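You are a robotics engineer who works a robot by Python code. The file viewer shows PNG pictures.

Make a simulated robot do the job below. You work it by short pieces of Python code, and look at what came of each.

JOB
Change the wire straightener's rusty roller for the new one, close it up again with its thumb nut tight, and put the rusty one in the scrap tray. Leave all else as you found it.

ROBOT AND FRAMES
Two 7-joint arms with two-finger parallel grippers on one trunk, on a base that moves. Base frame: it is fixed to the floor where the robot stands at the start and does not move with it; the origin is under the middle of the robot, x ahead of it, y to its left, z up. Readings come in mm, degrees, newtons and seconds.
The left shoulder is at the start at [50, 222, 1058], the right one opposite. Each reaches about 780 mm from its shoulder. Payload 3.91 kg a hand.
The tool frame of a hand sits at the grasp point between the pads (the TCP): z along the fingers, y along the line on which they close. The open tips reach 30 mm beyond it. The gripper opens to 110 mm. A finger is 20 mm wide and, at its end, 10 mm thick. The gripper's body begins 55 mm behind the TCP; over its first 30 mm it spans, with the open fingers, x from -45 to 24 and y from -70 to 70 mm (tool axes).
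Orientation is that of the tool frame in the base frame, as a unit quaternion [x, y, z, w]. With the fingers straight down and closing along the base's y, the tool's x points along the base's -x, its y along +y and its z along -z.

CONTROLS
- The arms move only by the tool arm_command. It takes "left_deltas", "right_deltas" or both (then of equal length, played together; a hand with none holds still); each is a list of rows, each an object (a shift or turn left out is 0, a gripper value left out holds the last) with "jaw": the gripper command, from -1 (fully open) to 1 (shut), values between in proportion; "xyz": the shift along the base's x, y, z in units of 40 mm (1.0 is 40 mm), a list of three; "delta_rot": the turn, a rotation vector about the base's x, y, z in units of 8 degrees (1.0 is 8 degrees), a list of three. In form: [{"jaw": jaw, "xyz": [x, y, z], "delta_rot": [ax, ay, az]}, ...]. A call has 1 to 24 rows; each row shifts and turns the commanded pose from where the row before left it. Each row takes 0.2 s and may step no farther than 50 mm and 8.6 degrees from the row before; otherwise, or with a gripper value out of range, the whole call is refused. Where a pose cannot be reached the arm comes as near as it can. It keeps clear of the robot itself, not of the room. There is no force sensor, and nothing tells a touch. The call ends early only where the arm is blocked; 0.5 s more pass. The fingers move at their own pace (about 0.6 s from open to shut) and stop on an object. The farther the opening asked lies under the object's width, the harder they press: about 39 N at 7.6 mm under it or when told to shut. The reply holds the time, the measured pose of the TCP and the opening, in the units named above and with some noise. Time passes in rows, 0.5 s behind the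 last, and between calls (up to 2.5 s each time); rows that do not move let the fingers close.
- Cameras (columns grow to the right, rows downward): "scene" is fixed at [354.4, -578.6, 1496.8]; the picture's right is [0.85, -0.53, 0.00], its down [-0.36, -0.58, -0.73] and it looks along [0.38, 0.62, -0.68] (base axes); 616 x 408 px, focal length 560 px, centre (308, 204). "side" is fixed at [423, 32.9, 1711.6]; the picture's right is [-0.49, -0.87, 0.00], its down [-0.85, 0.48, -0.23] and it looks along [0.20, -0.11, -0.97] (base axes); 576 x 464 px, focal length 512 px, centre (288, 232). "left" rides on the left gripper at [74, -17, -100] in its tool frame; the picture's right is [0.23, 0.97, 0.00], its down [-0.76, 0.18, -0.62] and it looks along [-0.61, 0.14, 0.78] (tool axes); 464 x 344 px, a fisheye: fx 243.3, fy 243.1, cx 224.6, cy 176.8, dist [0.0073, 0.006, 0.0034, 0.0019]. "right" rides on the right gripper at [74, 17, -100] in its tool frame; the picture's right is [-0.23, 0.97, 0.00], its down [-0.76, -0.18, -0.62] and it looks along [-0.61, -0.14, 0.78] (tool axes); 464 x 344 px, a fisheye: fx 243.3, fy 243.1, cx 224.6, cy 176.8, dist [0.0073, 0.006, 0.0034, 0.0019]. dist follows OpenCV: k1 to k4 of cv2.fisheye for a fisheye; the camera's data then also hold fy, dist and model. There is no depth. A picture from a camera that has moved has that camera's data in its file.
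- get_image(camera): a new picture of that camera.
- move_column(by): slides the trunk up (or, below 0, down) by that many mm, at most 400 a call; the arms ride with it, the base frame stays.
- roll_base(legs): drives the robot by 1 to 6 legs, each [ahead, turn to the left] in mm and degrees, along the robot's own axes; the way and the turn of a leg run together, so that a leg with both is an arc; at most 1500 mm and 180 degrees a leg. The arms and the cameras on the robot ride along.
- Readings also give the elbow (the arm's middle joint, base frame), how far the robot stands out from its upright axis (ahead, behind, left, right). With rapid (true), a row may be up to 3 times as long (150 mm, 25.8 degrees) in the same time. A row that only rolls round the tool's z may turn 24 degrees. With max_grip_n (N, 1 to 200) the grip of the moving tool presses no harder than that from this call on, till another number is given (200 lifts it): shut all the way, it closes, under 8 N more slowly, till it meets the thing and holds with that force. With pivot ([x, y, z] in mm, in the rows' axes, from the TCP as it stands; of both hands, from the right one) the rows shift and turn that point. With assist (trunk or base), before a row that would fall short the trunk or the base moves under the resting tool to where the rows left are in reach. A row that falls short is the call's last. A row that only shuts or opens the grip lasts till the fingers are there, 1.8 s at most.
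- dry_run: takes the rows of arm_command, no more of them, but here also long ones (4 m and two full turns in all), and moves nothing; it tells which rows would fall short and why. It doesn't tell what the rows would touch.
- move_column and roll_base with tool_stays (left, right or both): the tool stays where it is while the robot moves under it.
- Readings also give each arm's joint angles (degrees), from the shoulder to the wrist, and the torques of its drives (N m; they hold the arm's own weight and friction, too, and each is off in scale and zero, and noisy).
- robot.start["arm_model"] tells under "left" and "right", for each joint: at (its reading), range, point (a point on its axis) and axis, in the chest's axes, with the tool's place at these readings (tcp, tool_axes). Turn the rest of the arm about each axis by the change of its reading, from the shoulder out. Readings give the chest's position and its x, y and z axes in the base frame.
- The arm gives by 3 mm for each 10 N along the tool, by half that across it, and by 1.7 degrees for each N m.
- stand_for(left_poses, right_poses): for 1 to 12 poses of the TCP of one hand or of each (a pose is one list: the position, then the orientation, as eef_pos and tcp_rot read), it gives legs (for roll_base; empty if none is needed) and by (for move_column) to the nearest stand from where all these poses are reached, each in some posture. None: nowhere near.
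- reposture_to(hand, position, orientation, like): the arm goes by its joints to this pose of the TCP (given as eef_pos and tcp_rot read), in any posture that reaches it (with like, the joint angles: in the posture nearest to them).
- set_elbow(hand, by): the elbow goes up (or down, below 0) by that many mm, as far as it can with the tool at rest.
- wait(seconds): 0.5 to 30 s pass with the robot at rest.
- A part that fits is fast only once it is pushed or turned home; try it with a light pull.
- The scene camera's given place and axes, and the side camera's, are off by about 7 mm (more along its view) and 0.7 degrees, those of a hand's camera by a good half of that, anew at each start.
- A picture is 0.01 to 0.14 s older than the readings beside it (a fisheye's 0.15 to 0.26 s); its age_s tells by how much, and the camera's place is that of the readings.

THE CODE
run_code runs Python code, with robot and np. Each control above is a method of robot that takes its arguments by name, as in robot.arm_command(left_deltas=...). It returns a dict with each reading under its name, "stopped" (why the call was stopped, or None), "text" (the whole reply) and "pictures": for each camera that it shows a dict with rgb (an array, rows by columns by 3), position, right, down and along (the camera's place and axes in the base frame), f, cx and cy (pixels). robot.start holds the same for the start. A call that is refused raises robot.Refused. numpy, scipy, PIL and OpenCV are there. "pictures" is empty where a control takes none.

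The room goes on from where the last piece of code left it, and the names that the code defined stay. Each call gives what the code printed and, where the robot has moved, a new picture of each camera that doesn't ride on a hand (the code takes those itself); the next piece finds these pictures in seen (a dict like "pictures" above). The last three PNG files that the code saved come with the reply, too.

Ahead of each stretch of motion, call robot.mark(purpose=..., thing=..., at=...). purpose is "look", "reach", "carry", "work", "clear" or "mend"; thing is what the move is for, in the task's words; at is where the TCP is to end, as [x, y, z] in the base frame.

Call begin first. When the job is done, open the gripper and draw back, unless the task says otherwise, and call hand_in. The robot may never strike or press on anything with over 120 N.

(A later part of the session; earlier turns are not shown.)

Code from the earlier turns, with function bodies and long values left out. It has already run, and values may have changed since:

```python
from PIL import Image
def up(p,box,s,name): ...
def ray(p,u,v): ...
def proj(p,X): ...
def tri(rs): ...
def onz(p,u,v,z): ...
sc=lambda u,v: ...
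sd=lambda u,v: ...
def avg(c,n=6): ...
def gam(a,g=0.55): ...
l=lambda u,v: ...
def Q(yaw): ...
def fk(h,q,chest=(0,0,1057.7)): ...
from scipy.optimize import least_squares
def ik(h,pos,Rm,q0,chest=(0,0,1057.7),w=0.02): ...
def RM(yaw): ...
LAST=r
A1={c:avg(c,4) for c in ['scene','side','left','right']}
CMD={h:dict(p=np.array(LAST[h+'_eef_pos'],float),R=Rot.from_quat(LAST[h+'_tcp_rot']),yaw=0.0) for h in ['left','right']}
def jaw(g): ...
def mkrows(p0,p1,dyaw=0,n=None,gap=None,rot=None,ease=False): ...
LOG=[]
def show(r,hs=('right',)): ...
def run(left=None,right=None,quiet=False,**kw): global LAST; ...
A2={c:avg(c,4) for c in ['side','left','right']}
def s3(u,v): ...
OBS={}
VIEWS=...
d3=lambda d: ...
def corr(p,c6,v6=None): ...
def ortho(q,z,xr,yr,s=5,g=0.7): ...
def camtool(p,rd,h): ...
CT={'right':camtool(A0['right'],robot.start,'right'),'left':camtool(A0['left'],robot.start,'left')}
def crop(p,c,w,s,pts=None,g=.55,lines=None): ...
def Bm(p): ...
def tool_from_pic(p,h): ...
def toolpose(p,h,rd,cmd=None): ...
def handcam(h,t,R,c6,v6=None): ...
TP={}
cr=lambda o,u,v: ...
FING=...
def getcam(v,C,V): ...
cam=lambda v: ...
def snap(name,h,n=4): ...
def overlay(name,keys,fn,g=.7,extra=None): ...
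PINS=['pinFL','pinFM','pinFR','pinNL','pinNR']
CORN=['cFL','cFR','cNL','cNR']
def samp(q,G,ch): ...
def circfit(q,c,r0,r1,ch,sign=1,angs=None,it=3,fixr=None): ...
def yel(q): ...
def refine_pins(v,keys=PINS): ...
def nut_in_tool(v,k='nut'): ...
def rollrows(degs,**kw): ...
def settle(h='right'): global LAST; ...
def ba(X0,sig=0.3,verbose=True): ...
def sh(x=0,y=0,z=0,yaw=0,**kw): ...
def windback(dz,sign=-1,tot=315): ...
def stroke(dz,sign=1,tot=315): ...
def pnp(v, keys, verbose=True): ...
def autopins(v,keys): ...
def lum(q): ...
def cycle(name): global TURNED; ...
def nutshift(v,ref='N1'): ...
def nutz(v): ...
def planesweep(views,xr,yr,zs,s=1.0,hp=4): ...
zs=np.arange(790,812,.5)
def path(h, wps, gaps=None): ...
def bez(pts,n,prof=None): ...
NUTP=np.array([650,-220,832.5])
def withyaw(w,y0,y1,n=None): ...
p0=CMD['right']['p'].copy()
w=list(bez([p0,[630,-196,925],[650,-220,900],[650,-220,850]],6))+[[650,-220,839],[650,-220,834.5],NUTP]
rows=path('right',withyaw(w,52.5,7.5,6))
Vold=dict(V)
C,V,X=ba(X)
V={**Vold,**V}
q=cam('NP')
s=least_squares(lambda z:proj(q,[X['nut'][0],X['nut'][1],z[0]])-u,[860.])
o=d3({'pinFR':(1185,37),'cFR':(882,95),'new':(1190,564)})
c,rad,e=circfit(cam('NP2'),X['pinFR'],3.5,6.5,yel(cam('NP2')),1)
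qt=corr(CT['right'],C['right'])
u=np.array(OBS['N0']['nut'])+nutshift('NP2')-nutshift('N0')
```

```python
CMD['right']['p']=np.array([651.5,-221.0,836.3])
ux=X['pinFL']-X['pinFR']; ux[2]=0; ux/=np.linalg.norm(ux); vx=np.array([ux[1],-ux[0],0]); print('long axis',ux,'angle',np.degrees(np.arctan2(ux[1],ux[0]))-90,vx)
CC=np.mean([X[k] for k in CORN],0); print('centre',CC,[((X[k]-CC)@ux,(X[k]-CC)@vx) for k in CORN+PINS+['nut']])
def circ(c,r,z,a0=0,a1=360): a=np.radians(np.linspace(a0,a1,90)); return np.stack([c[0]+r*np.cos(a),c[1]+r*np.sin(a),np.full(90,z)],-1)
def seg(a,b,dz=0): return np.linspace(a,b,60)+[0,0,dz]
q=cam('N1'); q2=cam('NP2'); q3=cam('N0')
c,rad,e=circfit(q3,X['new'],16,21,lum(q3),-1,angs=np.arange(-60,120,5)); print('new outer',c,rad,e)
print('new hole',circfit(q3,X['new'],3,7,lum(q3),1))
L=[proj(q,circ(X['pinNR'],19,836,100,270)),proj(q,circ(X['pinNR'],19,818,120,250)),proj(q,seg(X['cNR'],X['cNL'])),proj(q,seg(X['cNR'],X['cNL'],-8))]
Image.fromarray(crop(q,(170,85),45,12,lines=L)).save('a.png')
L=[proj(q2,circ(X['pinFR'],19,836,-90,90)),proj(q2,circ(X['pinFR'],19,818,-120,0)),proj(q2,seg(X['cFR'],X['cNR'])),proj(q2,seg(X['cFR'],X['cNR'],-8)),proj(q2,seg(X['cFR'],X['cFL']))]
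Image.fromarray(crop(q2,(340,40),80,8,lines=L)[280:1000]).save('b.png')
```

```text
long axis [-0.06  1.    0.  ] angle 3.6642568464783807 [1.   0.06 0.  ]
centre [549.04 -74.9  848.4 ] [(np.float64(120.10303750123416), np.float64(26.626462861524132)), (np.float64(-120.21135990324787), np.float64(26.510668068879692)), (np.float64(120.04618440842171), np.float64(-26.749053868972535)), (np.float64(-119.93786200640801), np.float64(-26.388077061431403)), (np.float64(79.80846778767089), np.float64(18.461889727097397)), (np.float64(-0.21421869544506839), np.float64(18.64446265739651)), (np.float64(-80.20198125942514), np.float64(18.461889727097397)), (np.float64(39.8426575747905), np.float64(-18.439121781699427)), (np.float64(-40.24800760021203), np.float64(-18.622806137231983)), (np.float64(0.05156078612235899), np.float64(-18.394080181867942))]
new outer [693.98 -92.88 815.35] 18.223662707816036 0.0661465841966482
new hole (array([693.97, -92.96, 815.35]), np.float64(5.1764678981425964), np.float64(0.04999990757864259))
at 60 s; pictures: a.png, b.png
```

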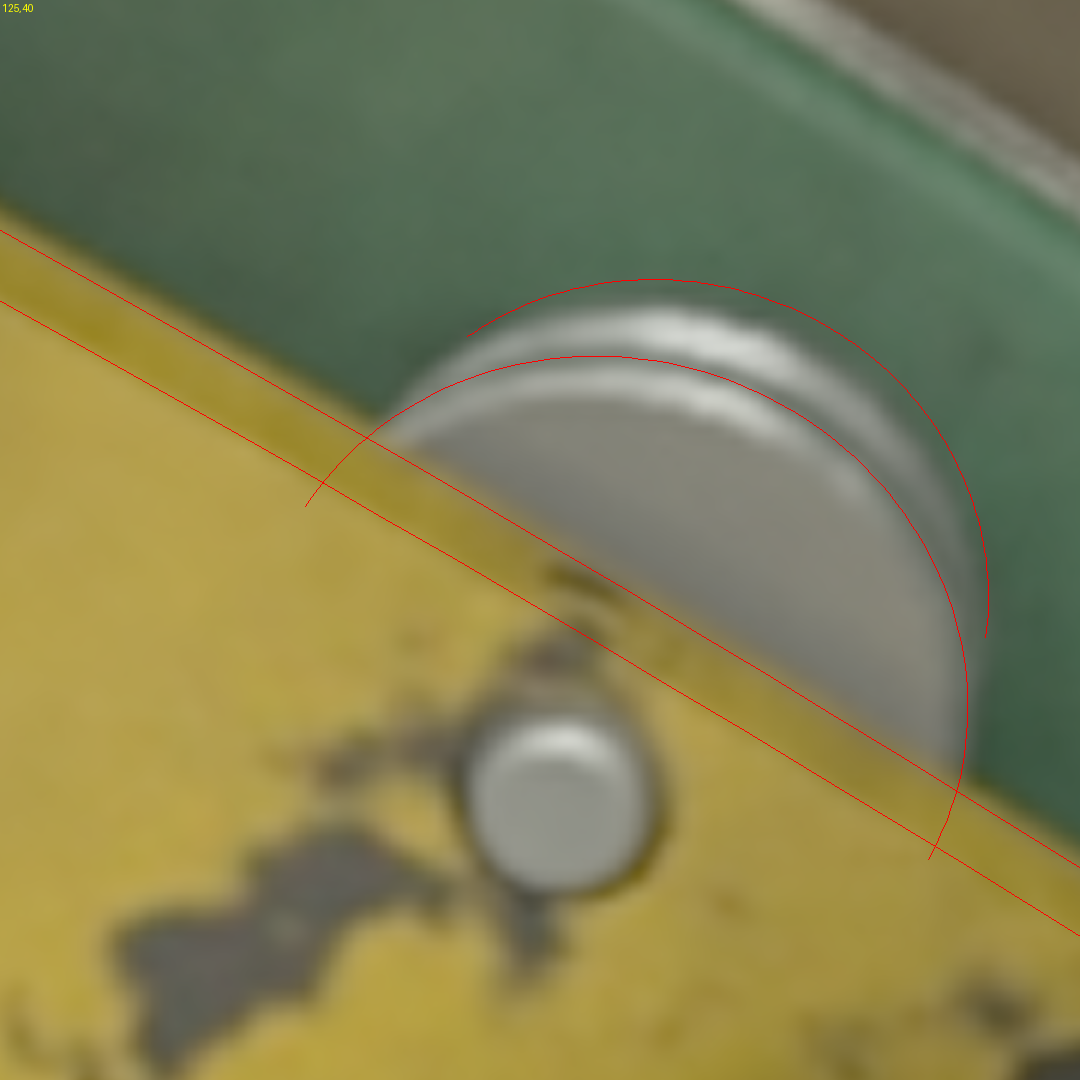

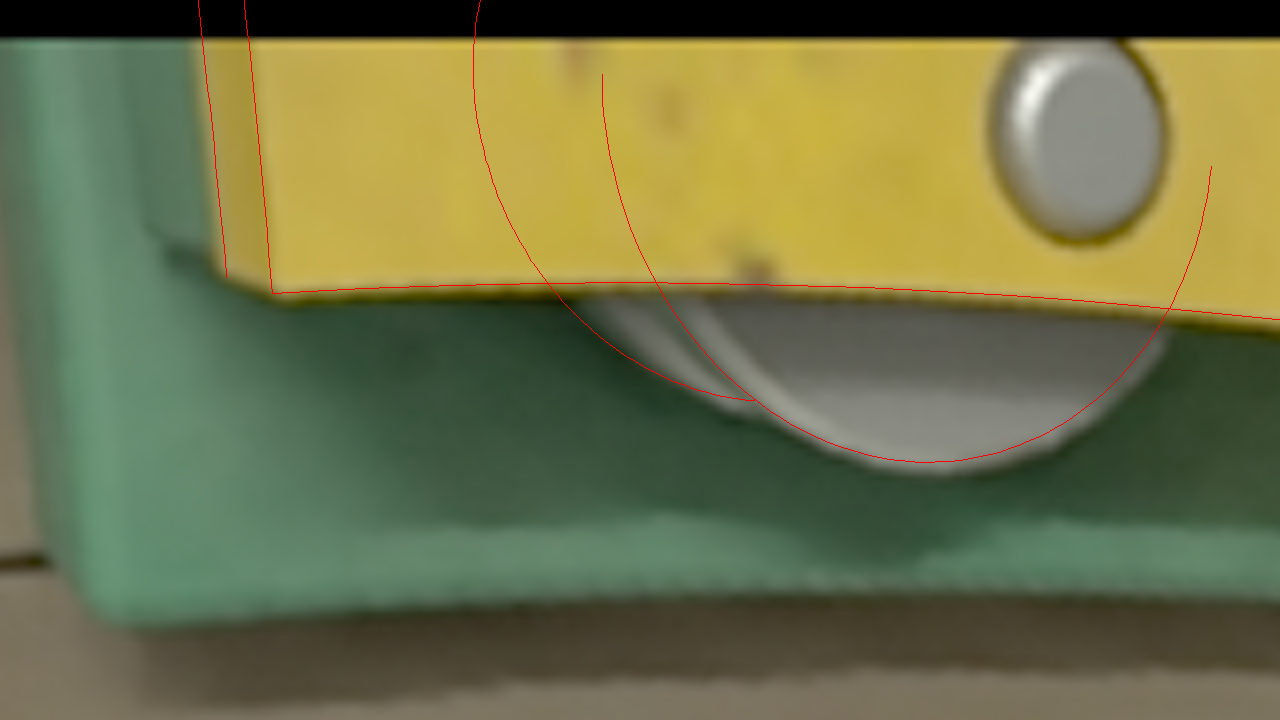

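```python
def ok(**kw):
    t=robot.dry_run(**{k+'_deltas':v for k,v in kw.items()})['text']
    if 'every row is in reach' not in t: raise Exception(t)
robot.mark(purpose="carry",thing="thumb nut",at=[651.5,-221,833])
r=run(right=[sh(z=-3.3),sh()])
NUTCMD=CMD['right']['p'].copy(); NUTYAW=CMD['right']['yaw']
robot.mark(purpose="clear",thing="thumb nut",at=[651.5,-221,870])
r=run(right=[{'jaw':jaw(52)},sh(z=10),sh(z=22)])
p=snap('NP3','right'); overlay('NP3',['new','cFR'],'a.png',g=.6)
```

```text
right t 60.2 pos [650.9, -220.9, 832.3] cmd [ 651.5 -221.   833. ] yaw/ry/rx [ 7.45 -0.11  0.01] cyaw 7.5 gap 30.8
   q [80.6, 40.4, -82.3, 83.4, -97.4, 90.7, -145.0] tau [12.62, 0.69, 5.89, 0.48, -0.09, -0.07, -0.03] chest [139.2, 0.2, 1058.7] stopped None
right t 61.5 pos [651.6, -222.2, 864.6] cmd [ 651.5 -221.   865. ] yaw/ry/rx [ 7.45 -0.11  0.01] cyaw 7.5 gap 51.5
   q [83.6, 40.6, -80.9, 83.7, -95.5, 94.2, -145.0] tau [12.46, 0.57, 6.04, 0.06, 0.03, 0.01, -0.05] chest [139.3, 0.1, 1058.6] stopped None
NP3 pic tool [ 653.53 -223.58  861.52] [ 7.39 -0.09 -0.02] avg [ 652.21 -222.26  863.71]
new [1144.  499.]; cFR [839.  74.];
at 62 s; pictures: scene, side, a.png
```

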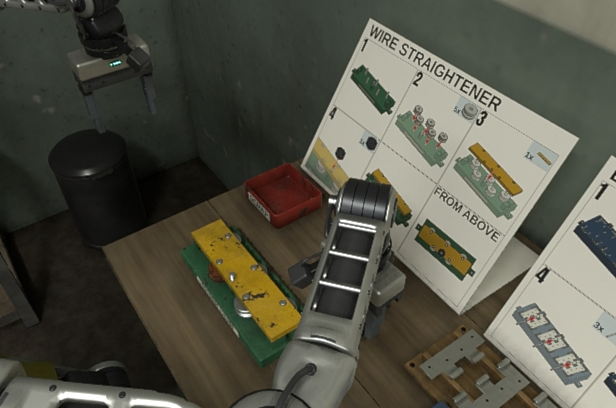

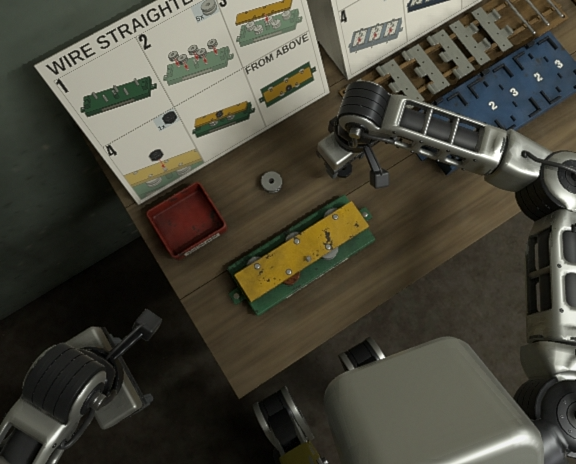

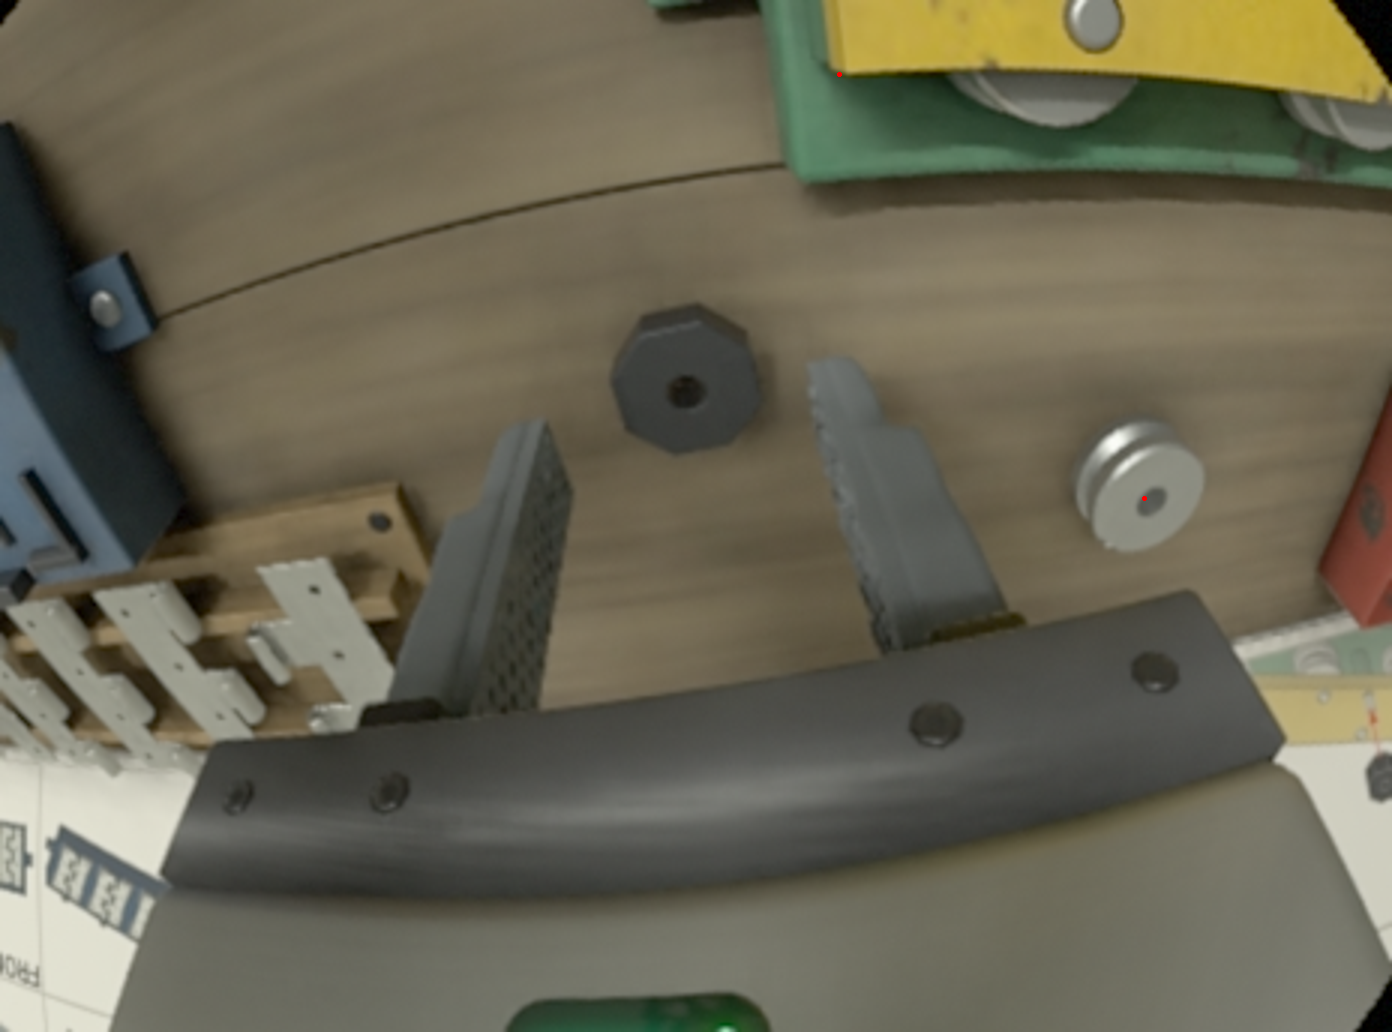

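```python
pl=CMD['left']['p'].copy(); pr=CMD['right']['p'].copy()
wl=withyaw(list(bez([pl,[530,60,985],[549,-75,975],[549,-75,912]],12)),CMD['left']['yaw'],93.66)
wr=withyaw(list(bez([pr,pr+[0,-10,50],[630,-300,925],[625,-340,925]],12,prof=lambda u:1-(1-u)**1.8)),CMD['right']['yaw'],-86.34)
L=path('left',wl); R=path('right',wr); ok(left=L,right=R)
robot.mark(purpose="reach",thing="wire straightener's cover",at=[549,-75,870])
r=run(left=L,right=R); settle('left')
p=snap('L1','left'); overlay('L1',PINS+CORN+['new'],'a.png',g=.7)
```

```text
left t 64.4 pos [549.6, -75.0, 912.2] cmd [549. -75. 912.] yaw/ry/rx [93.32  0.   -0.  ] cyaw 93.7 gap 80.2
   q [105.8, -0.1, -100.7, 81.6, -72.6, 82.2, -7.5] tau [12.3, 2.46, 5.47, -1.86, -0.12, -0.18, 0.13] chest [139.2, 0.2, 1059.2] stopped None
right t 64.4 pos [624.7, -341.5, 923.1] cmd [ 625. -340.  925.] yaw/ry/rx [-86.6    0.16  -0.  ] cyaw -86.3 gap 51.5
   q [86.9, 56.5, -75.3, 86.3, -92.6, 102.1, -64.2] tau [10.91, 1.25, 6.1, 0.06, 0.0, -0.04, -0.03] chest [139.2, 0.2, 1059.2] stopped None
left t 64.9 pos [549.7, -74.8, 912.5] cmd [549. -75. 912.] yaw/ry/rx [93.32 -0.   -0.16] cyaw 93.7 gap 80.2
   q [105.9, 0.0, -100.7, 81.7, -72.6, 82.1, -7.5] tau [12.59, 2.52, 4.74, -1.78, -0.08, -0.15, 0.05] chest [139.3, 0.2, 1059.1] stopped None
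L1 pic tool [548.88 -75.61 912.91] [93.48  0.03 -0.08] avg [549.19 -75.14 912.47]
pinFL [570. 576.]; pinFM [616. 333.]; pinFR [693.  -4.]; pinNL [723. 494.]; pinNR [814. 212.]; cFL [532. 657.]; cFR [ 699. -188.]; cNL [685. 681.]; cNR [ 951. -110.]; new [221. 144.];
at 65 s; pictures: scene, side, a.png
```

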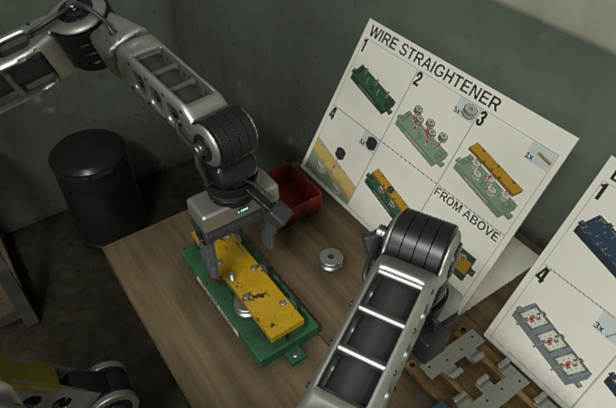

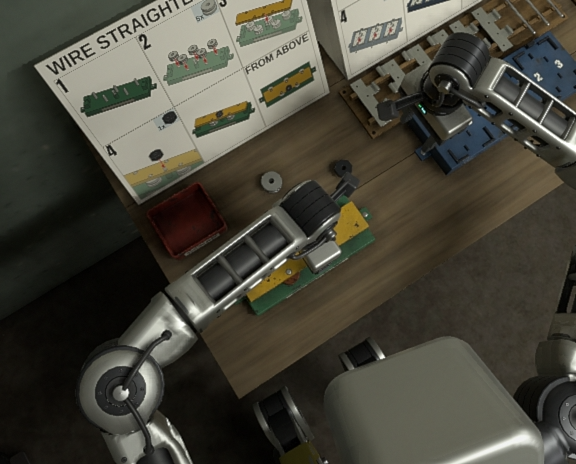

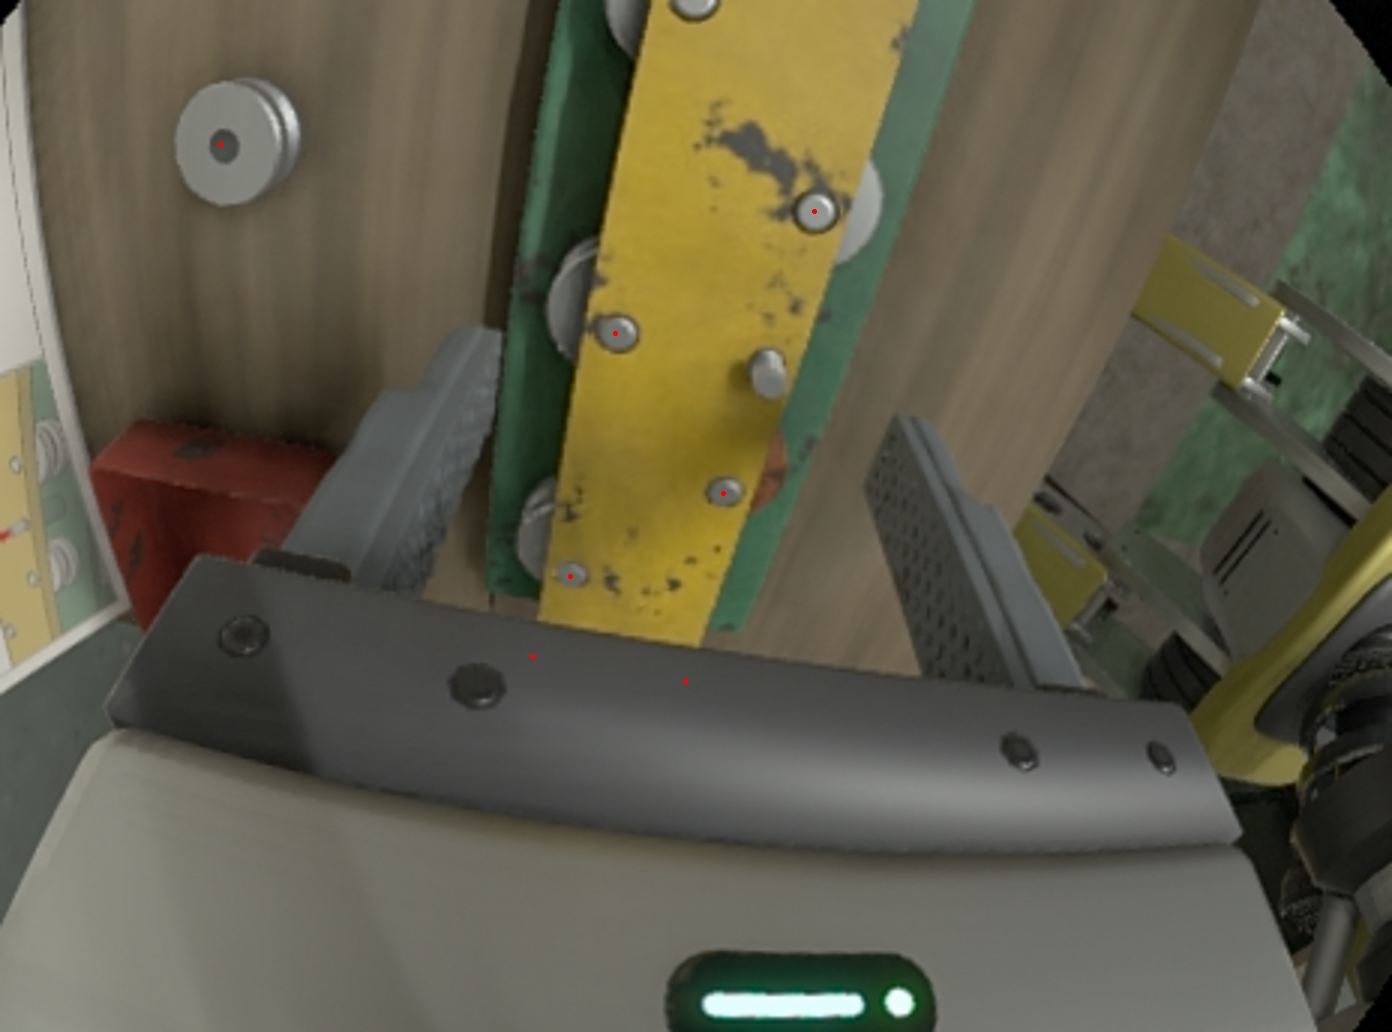

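```python
rows=[]
for sg in (-1,1):
    row=[]
    for p,g in [(A1['left'],109.9),(A2['left'],80.2),(VIEWS['L1'][0],80.2)]:
        q=corr(CT['left'],C['left']); y=sg*(g/2+.7)
        pts=proj(q,[[10,y,30],[-10,y,30]]); print(g,sg,pts.round(1).tolist())
        row.append(crop(p,pts.mean(0),26,9,pts))
    rows.append(np.hstack(row))
Image.fromarray(np.vstack(rows)).save('a.png')
```

```text
109.9 -1 [[141.9, 106.9], [140.3, 136.0]]
80.2 -1 [[166.3, 110.9], [163.1, 140.0]]
80.2 -1 [[166.3, 110.9], [163.1, 140.0]]
109.9 1 [[318.7, 144.3], [306.6, 168.5]]
80.2 1 [[298.4, 139.0], [287.1, 164.3]]
80.2 1 [[298.4, 139.0], [287.1, 164.3]]
at 65 s; pictures: a.png
```

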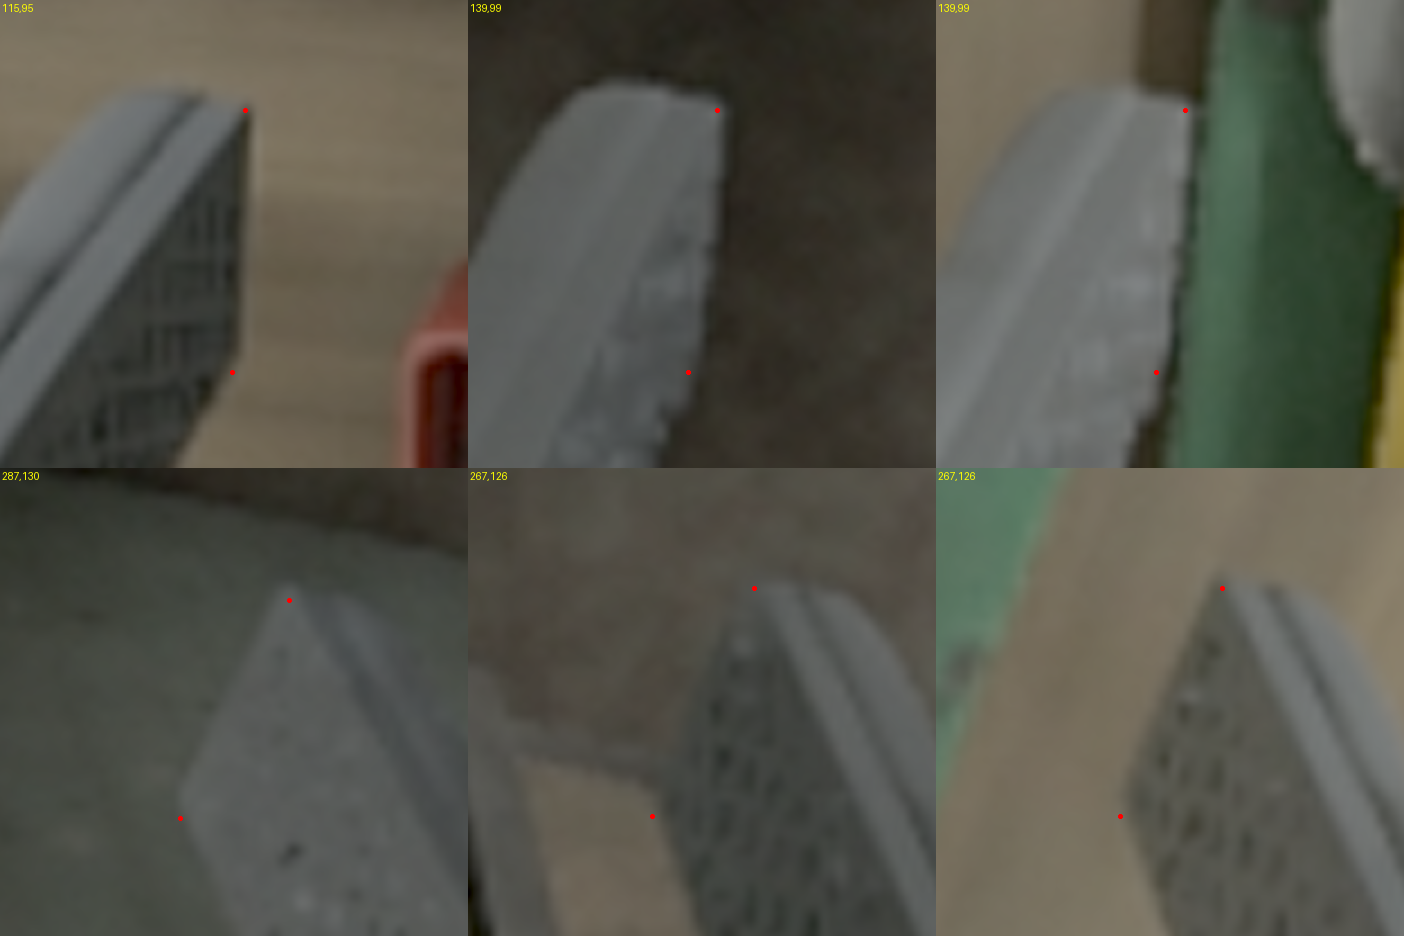

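```python
FING['left']=[((10,-1,109.9),cr((115,95),252,106)),((-10,-1,109.9),cr((115,95),239,360)),((10,-1,80.2),cr((139,99),258,102)),((-10,-1,80.2),cr((139,99),230,362)),
((10,1,109.9),cr((287,130),288,114)),((-10,1,109.9),cr((287,130),178,336)),((10,1,80.2),cr((267,126),285,107)),((-10,1,80.2),cr((267,126),187,337))]
OBS['L1']=d3({'pinFL':(571,574),'pinFM':(617,332),'pinNL':(724,492),'pinNR':(816,212),'new':(224,146)})
refine_pins('L1')
q=cam('L1'); c,rad,e=circfit(q,onz(q,*OBS['L1']['new'],X['new'][2]),3,7,lum(q),1); OBS['L1']['new']=tuple(proj(q,c)); print(rad,e)
Vold=dict(V); C,V,X=ba(X); V={**Vold,**V}
CC=np.mean([X[k] for k in CORN],0); X['CC']=CC
print(CC,nut_in_tool('L1','CC'),corr(CT['left'],C['left'])['position'])
```

```text
L1 pinFL [0.41 0.16] 5.2 0.1
L1 pinFM [0.3 0.4] 5.25 0.05
L1 pinNL [ 0.24 -0.01] 5.2 0.06
L1 pinNR [-0.08 -0.15] 5.34 0.17
5.247049740518099 0.055352357843995836
scene [ 1.41 -0.84 -6.95 -0.49 -0.24 -0.09] [2.62 2.86 2.5  0.19 0.17 0.16]
side [ 5.62  1.77  3.01 -0.25  0.2  -0.12] [3.76 3.19 2.43 0.21 0.24 0.15]
left [-3.58  2.22  1.82 -0.14 -0.3   0.13] [0.48 0.43 0.65 0.16 0.16 0.11]
right [-2.04 -2.3   1.65 -0.35  0.17  0.07] [0.31 0.29 0.6  0.1  0.11 0.09]
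g [0.76] [0.2]
cFL [568.07  46.73 848.61] [0.54 0.65 0.72]
cFR [ 583.08 -193.17  848.64] [0.45 0.45 0.72]
cNL [514.75  43.31 848.61] [0.51 0.6  0.72]
cNR [ 530.27 -196.24  848.59] [0.41 0.44 0.72]
new [694.27 -93.22 815.67] [0.6  0.46 0.87]
nut [530.66 -75.99 867.66] [0.29 0.32 0.64]
pinFL [562.47   5.97 848.96] [0.34 0.39 0.64]
pinFM [567.67 -73.88 848.99] [0.28 0.31 0.64]
pinFR [ 572.52 -153.75  849.07] [0.32 0.33 0.64]
pinNL [528.11 -36.26 849.02] [0.29 0.33 0.63]
pinNR [ 532.97 -116.25  849.  ] [0.28 0.3  0.63]
screwR [ 557.87 -212.09  807.09] [0.47 0.46 1.17]
A0scene None  rms 0.35 max cNL 0.93
A0side None  rms 0.21 max screwR 0.55
A1left [ 0.01 -0.1  -0.25 -0.01  0.   -0.02] [ 529.72   99.57 1067.62] rms 0.29 max cFL 0.86
A1right [ 0.3   0.23  0.44  0.03 -0.03  0.07] [ 472.82 -227.71 1068.73] rms 0.3 max cNR 1.01
A2right [ 0.43  0.4   0.14  0.01 -0.01  0.  ] [539.55 -69.91 990.6 ] rms 0.15 max nut 0.38
A3right [ 0.08 -0.4   0.34  0.02 -0.01  1.24] [537.76 -71.1  950.37] rms 0.25 max cNL 0.57
A4right [-0.3   0.56  0.74  0.01 -0.03  1.06] [529.62 -76.39 916.5 ] rms 0.35 max cNL 1.2
N0 [-0.16 -0.09 -0.37  0.01  0.   -0.13] [530.54 -75.66 880.92] rms 0.05 max nut 0.11
N1 [-0.33 -0.02 -0.23  0.07  0.03 -0.03] [530.86 -75.84 882.3 ] rms 0.23 max cFR 0.53
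NP [-0.04  0.19 -0.2   0.02  0.   -0.1 ] [ 594.89 -154.15  924.54] rms 0.18 max cNL 0.52
L1 [ 0.21 -0.29  0.01  0.01 -0.02 -0.02] [549.4  -75.43 912.48] rms 0.14 max new 0.34
[549.04 -74.84 848.61] (array([549.4 , -75.43, 912.48]), array([93.47,  0.03, -0.07]), array([-0.69,  0.29, 63.86])) [ 70.39 -19.83 -99.96]
at 65 s; pictures: none, as the robot has not moved
```

```python
p0=CMD['left']['p'].copy(); tgt=p0+[-0.35,0.5,-42.0]
rows=mkrows(p0,tgt,0.15,4,gap=66,ease=True)+[sh(),{'jaw':1.0}]
ok(left=rows); r=run(left=rows); settle('left')
COVCMD=CMD['left']['p'].copy(); COVYAW=CMD['left']['yaw']
p=snap('L2','left',6); print(autopins('L2',['pinFM','pinNR','pinNL'])); overlay('L2',PINS+CORN+['new'],'a.png',g=.7)
S2={c:avg(c,4) for c in ['scene','side']}
```

```text
left t 66.9 pos [549.6, -76.7, 870.6] cmd [548.6 -74.5 870. ] yaw/ry/rx [93.73  0.01  0.16] cyaw 93.8 gap 52.9
   q [101.8, -0.6, -103.8, 82.2, -76.1, 78.2, -6.2] tau [12.53, 2.98, 4.33, -1.84, -0.43, 0.23, -0.05] chest [139.1, -0.0, 1059.1] stopped None
left t 67.4 pos [549.6, -76.7, 870.6] cmd [548.6 -74.5 870. ] yaw/ry/rx [93.73  0.01  0.16] cyaw 93.8 gap 52.9
   q [101.8, -0.6, -103.8, 82.2, -76.1, 78.2, -6.2] tau [12.48, 2.68, 4.69, -2.69, -0.49, 0.25, 0.07] chest [139.1, 0.1, 1059.1] stopped None
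L2 pic tool [548.03 -75.84 870.63] [93.75  0.1   0.08] avg [548.76 -75.68 870.41]
L2 true tool [549.19 -76.86 869.65] drot [ 0.    0.   -0.01] res 0.020000000000000004
[549.19 -76.86 869.65]
pinFL [552. 685.]; pinFM [599. 425.]; pinFR [699.  -9.]; pinNL [730. 603.]; pinNR [853. 277.]; cFL [512. 760.]; cFR [ 708. -255.]; cNL [684. 784.]; cNR [1039. -138.]; new [134. 183.];
at 67 s; pictures: scene, side, a.png
```

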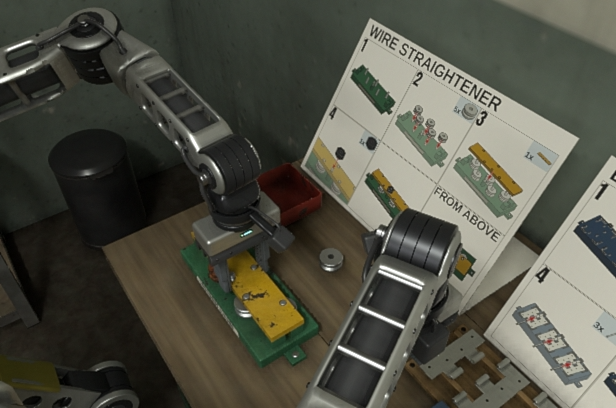

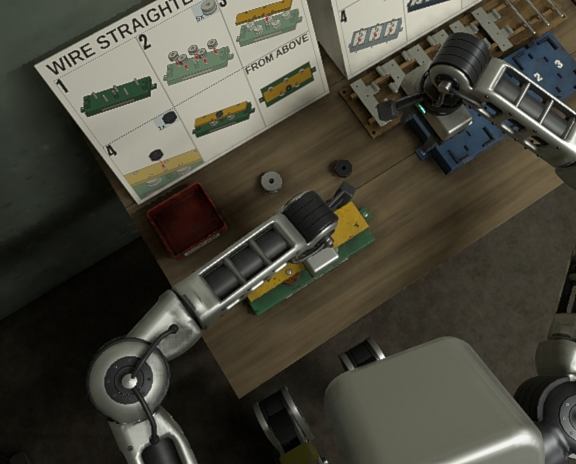

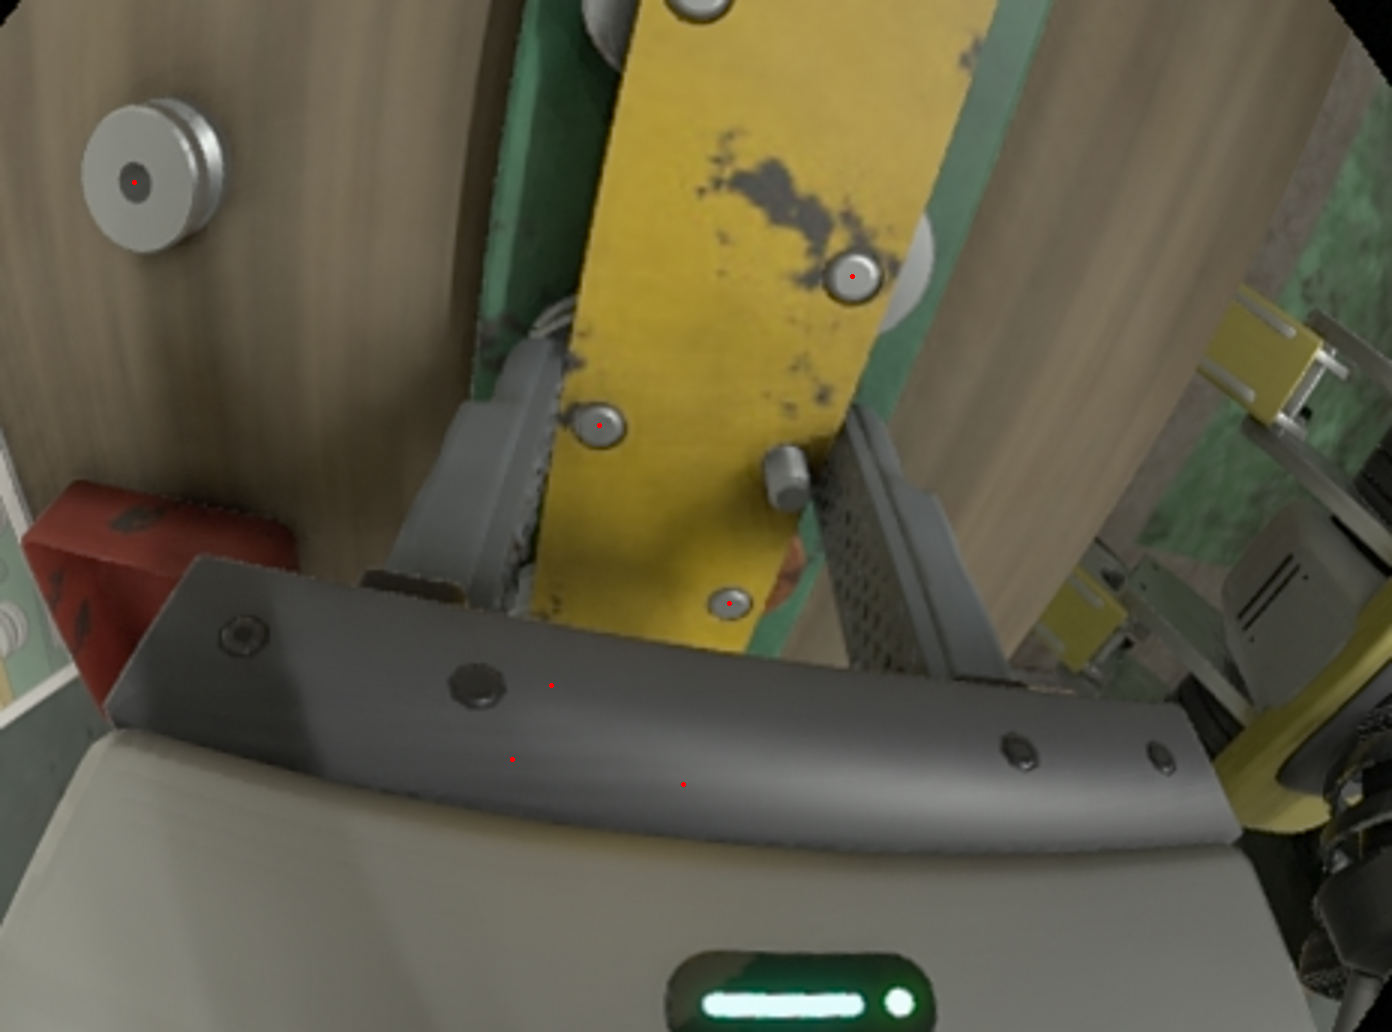

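```python
robot.mark(purpose="carry",thing="wire straightener's cover",at=[490,260,950])
r=run(left=[sh(z=3),sh(z=6),sh(z=9),sh(z=9)]); settle('left')
p=snap('L3','left',6); overlay('L3',PINS+['new'],'a.png',g=.7)
```

```text
left t 68.8 pos [551.1, -76.6, 898.9] cmd [548.6 -74.5 897. ] yaw/ry/rx [93.73  0.17  0.16] cyaw 93.8 gap 52.9
   q [105.1, -0.5, -102.5, 81.7, -72.9, 80.2, -7.1] tau [12.49, 1.74, 5.49, -3.17, -0.15, -0.2, -0.06] chest [139.4, 0.2, 1059.0] stopped None
left t 69.3 pos [551.3, -76.4, 897.7] cmd [548.6 -74.5 897. ] yaw/ry/rx [93.73  0.17  0.16] cyaw 93.8 gap 52.9
   q [105.1, -0.5, -102.5, 81.6, -73.0, 80.2, -7.2] tau [12.51, 2.0, 6.15, -1.9, -0.08, -0.12, 0.03] chest [139.4, 0.2, 1059.0] stopped None
L3 pic tool [549.3  -75.64 898.16] [93.86  0.09  0.1 ] avg [549.75 -75.51 897.62]
pinFL [566. 608.]; pinFM [614. 358.]; pinFR [700.  -6.]; pinNL [727. 525.]; pinNR [829. 229.]; new [196. 152.];
at 69 s; pictures: scene, side, a.png
```

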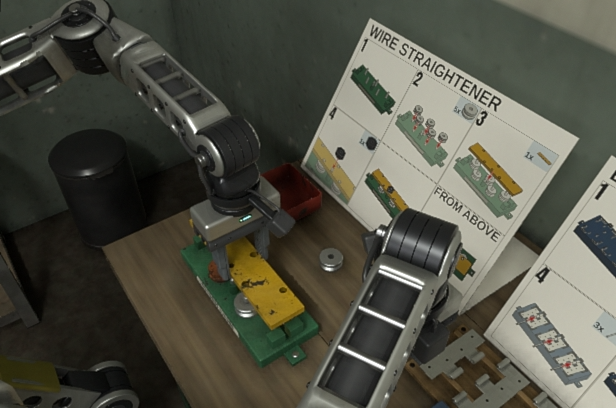

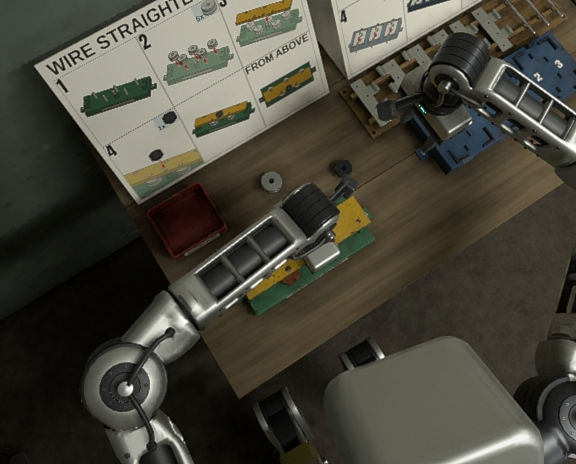

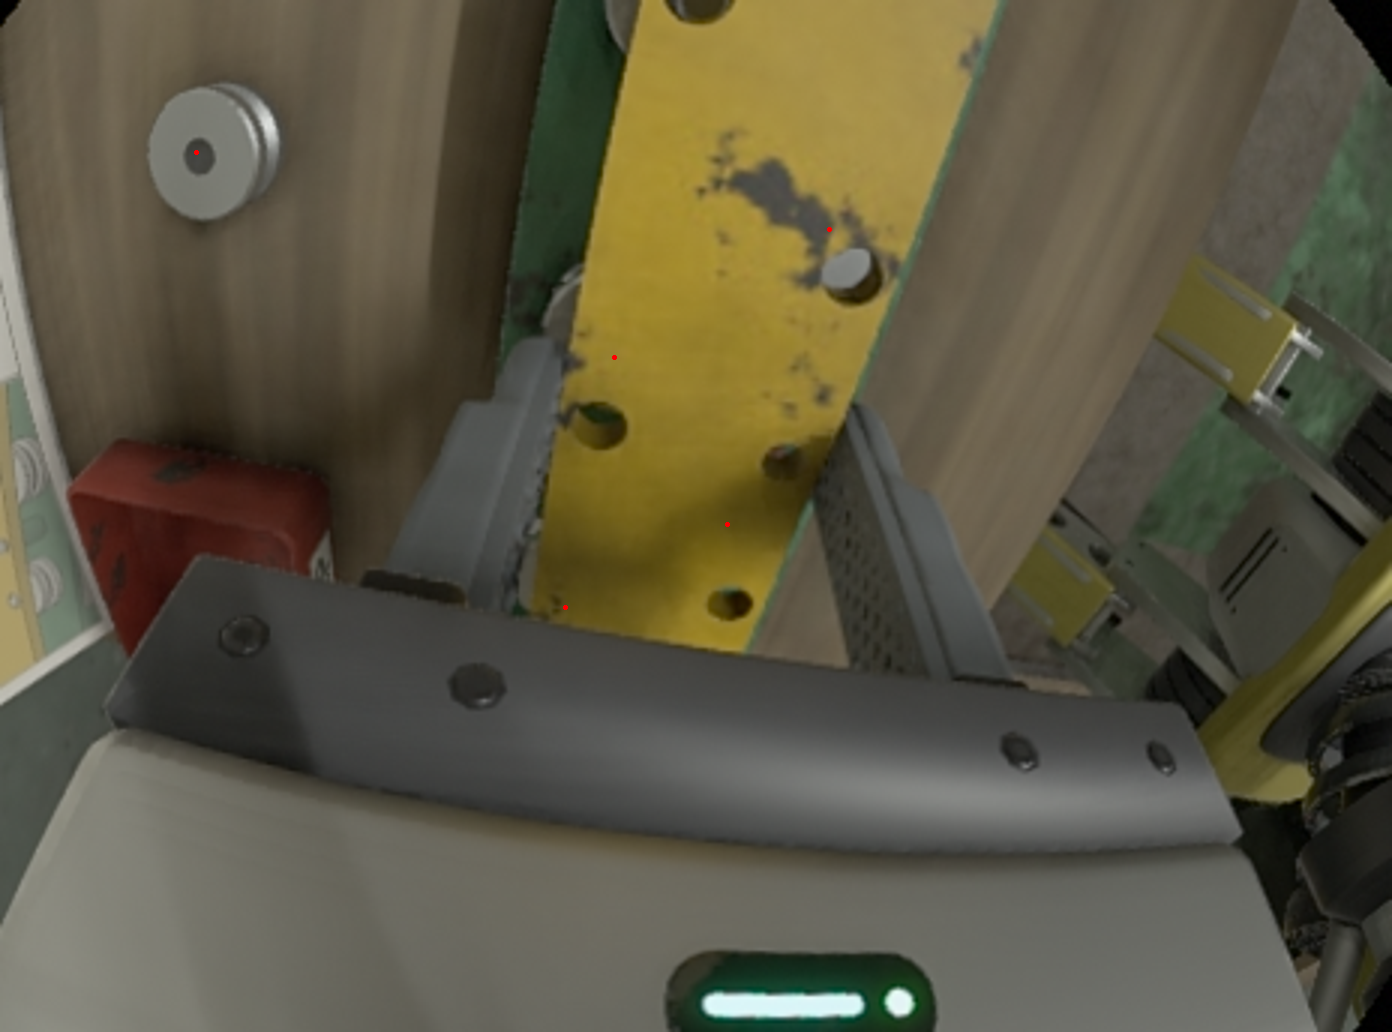

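```python
pl=CMD['left']['p'].copy(); pr=CMD['right']['p'].copy()
HOLD=np.array([485,265,945.])
wl=list(bez([pl,pl+[0,15,45],[510,150,945],HOLD],13)); wl+=[wl[-1]]*2
wr=[pr]*3+list(bez([pr,[570,-200,935],[528.1,-36.3,945],[528.1,-36.3,895]],12))
L=path('left',wl); R=path('right',wr,[50]*15); ok(left=L,right=R)
robot.mark(purpose="reach",thing="rusty roller",at=[528.1,-36.3,853])
r=run(left=L,right=R); settle()
p=snap('R1','right',6); overlay('R1',PINS+['new'],'a.png',g=.7)
```

```text
left t 72.7 pos [487.1, 265.5, 944.7] cmd [485. 265. 945.] yaw/ry/rx [93.73  0.17  0.16] cyaw 93.8 gap 52.9
   q [117.3, 67.8, -104.3, 123.9, -75.4, 93.7, -30.8] tau [8.33, -2.05, 5.32, -1.99, -0.03, -0.13, 0.08] chest [139.6, -0.0, 1056.6] stopped None
right t 72.7 pos [528.7, -36.1, 891.9] cmd [528.1 -36.3 895. ] yaw/ry/rx [-86.35   0.08  -0.08] cyaw -86.3 gap 49.6
   q [85.9, 22.0, -80.4, 104.9, -91.6, 98.8, -11.2] tau [11.65, 0.57, 6.08, 0.3, -0.01, -0.04, 0.01] chest [139.6, -0.0, 1056.6] stopped None
right t 73.2 pos [528.6, -36.3, 892.4] cmd [528.1 -36.3 895. ] yaw/ry/rx [-86.35   0.16  -0.01] cyaw -86.3 gap 49.6
   q [85.9, 22.1, -80.3, 105.0, -91.5, 98.8, -11.3] tau [12.0, 0.79, 6.18, -0.13, -0.02, 0.07, -0.02] chest [139.6, -0.0, 1056.6] stopped None
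R1 pic tool [529.28 -38.28 892.5 ] [-86.42   0.22  -0.04] avg [528.66 -36.96 893.3 ]
pinFL [821. 186.]; pinFM [862. 508.]; pinFR [874. 701.]; pinNL [680. 396.]; pinNR [742. 640.]; new [1195.  447.];
at 73 s; pictures: scene, side, a.png
```

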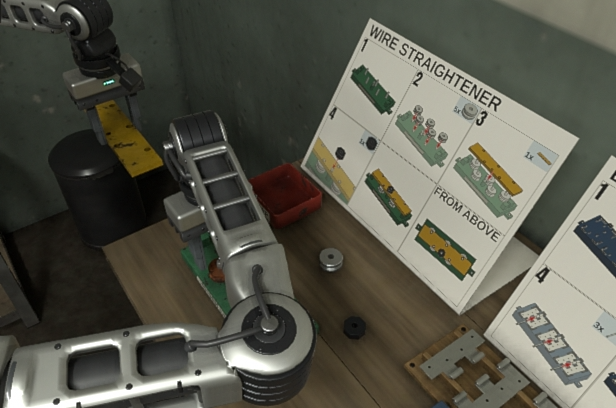

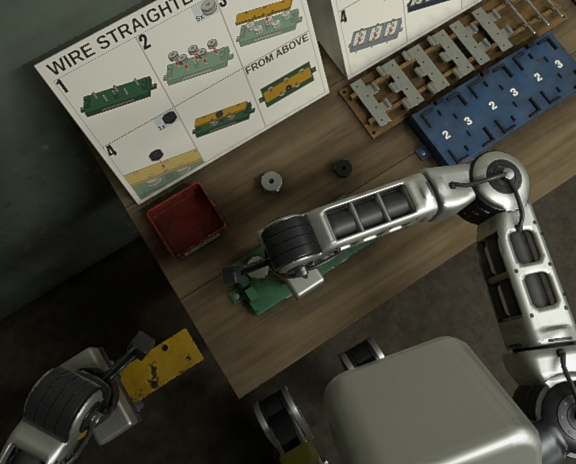

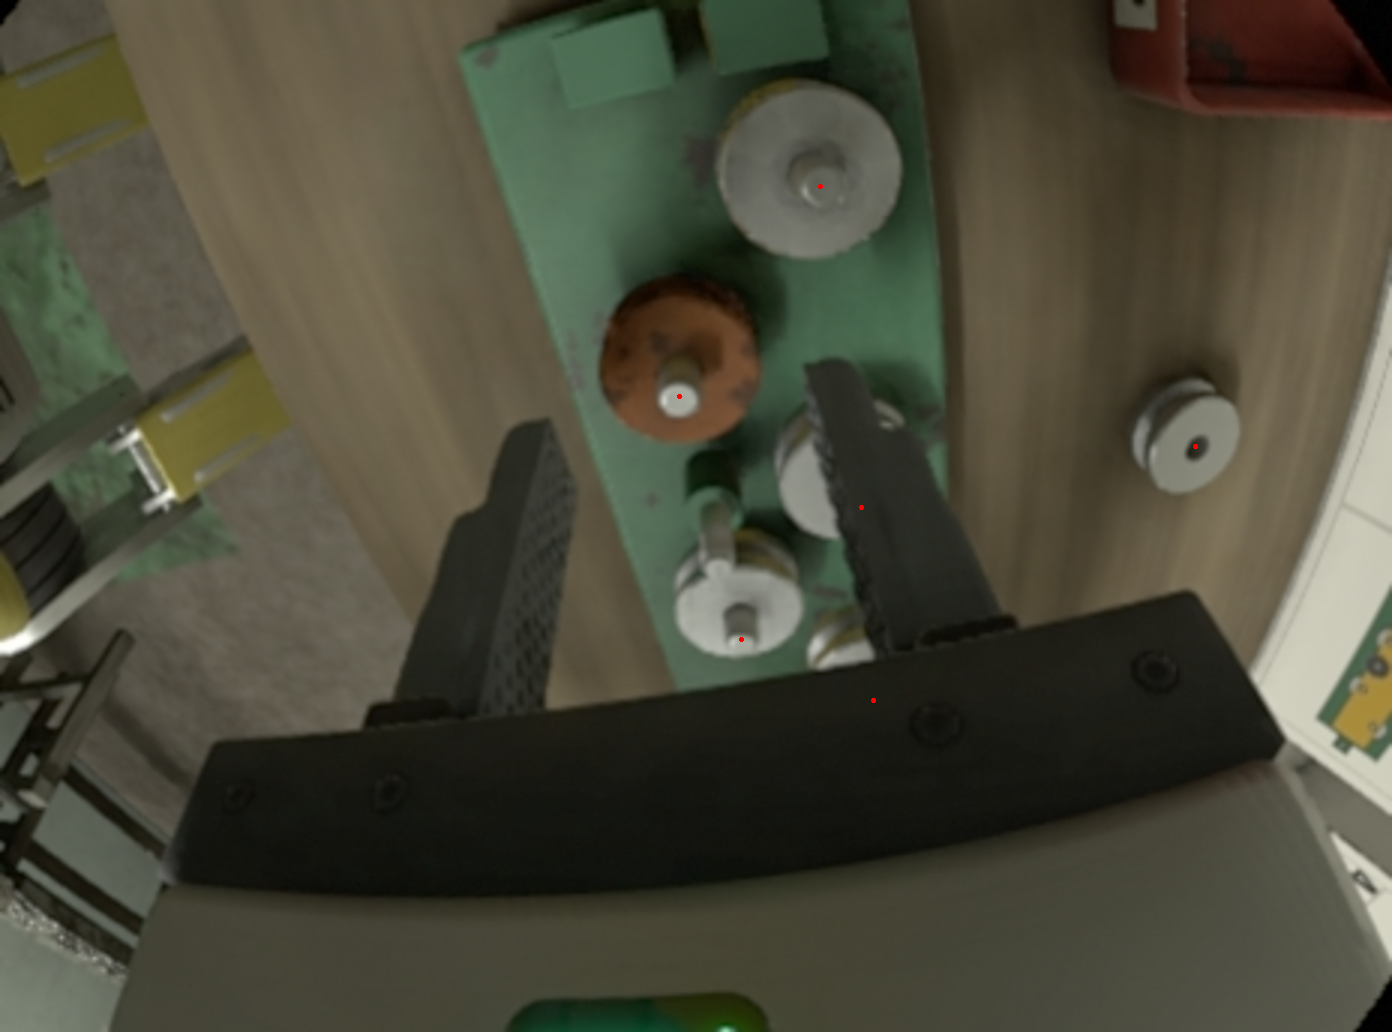

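```python
q=cam('R1')
for z in [836,838,840]:
    print(z,'FL',circfit(q,[*X['pinFL'][:2],z],16,21,lum(q),-1,angs=np.arange(120,360,5)),'NR',circfit(q,[*X['pinNR'][:2],z],16,21,lum(q),-1,angs=np.arange(170,370,5)))
    a=q['rgbf']; print('   NL',circfit(q,[*X['pinNL'][:2],z],16,21,a[...,0]-a[...,1],-1,angs=np.arange(160,380,5)))
print('new',circfit(q,X['new'],3,7,lum(q),1)); print('pintop',circfit(q,X['pinNL'],2.5,6.5,lum(q),-1))
print([X[k] for k in ['pinFL','pinNR','pinNL','new']])
im=[ortho(q,z,(490,600),(-140,50),5,.6) for z in (838,)]
Image.fromarray(im[0]).save('a.png')
Image.fromarray(crop(q,(228,135),48,12,lines=[proj(q,circ(X['pinNL'],19,838)),proj(q,circ(X['pinNL'],19,820,0,180)),proj(q,circ(X['pinNL'],5,849))])).save('b.png')
print(planesweep(['R1','N1'],(498,508),(-70,-10),np.arange(812,828,.5),s=.5,hp=8),planesweep(['R1','A3right'],(583,592),(-90,-55),np.arange(812,828,.5),s=.5,hp=8))
```

```text
836 FL (array([562.84,   6.11, 836.  ]), np.float64(19.36424350094717), np.float64(0.13268730228275238)) NR (array([ 532.88, -118.97,  836.  ]), np.float64(18.886737926257727), np.float64(0.09232122330651293))
   NL (array([527.98, -37.34, 836.  ]), np.float64(19.080840119131345), np.float64(0.08345774016794749))
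838 FL (array([562.54,   6.53, 838.  ]), np.float64(19.108219085762606), np.float64(0.11453593433230758)) NR (array([ 532.96, -116.94,  838.  ]), np.float64(18.63670857278152), np.float64(0.09234507360022981))
   NL (array([528.13, -36.35, 838.  ]), np.float64(18.83253791623626), np.float64(0.08427153318572422))
840 FL (array([562.24,   6.96, 840.  ]), np.float64(18.856768895229223), np.float64(0.13887499239349488)) NR (array([ 533.04, -114.87,  840.  ]), np.float64(18.403219643471914), np.float64(0.0965232105142455))
   NL (array([528.26, -35.37, 840.  ]), np.float64(18.592573988939993), np.float64(0.10130043070901884))
new (array([695.18, -93.76, 815.67]), np.float64(4.973933878001089), np.float64(0.07646111171902747))
pintop (array([527.55, -37.28, 849.02]), np.float64(3.934885985515968), np.float64(0.07421119643877705))
[array([562.47,   5.97, 848.96]), array([ 532.97, -116.25,  849.  ]), array([528.11, -36.26, 849.02]), array([694.27, -93.22, 815.67])]
(np.float64(819.5), np.float64(0.29)) (np.float64(812.5), np.float64(0.35))
at 73 s; pictures: a.png, b.png
```

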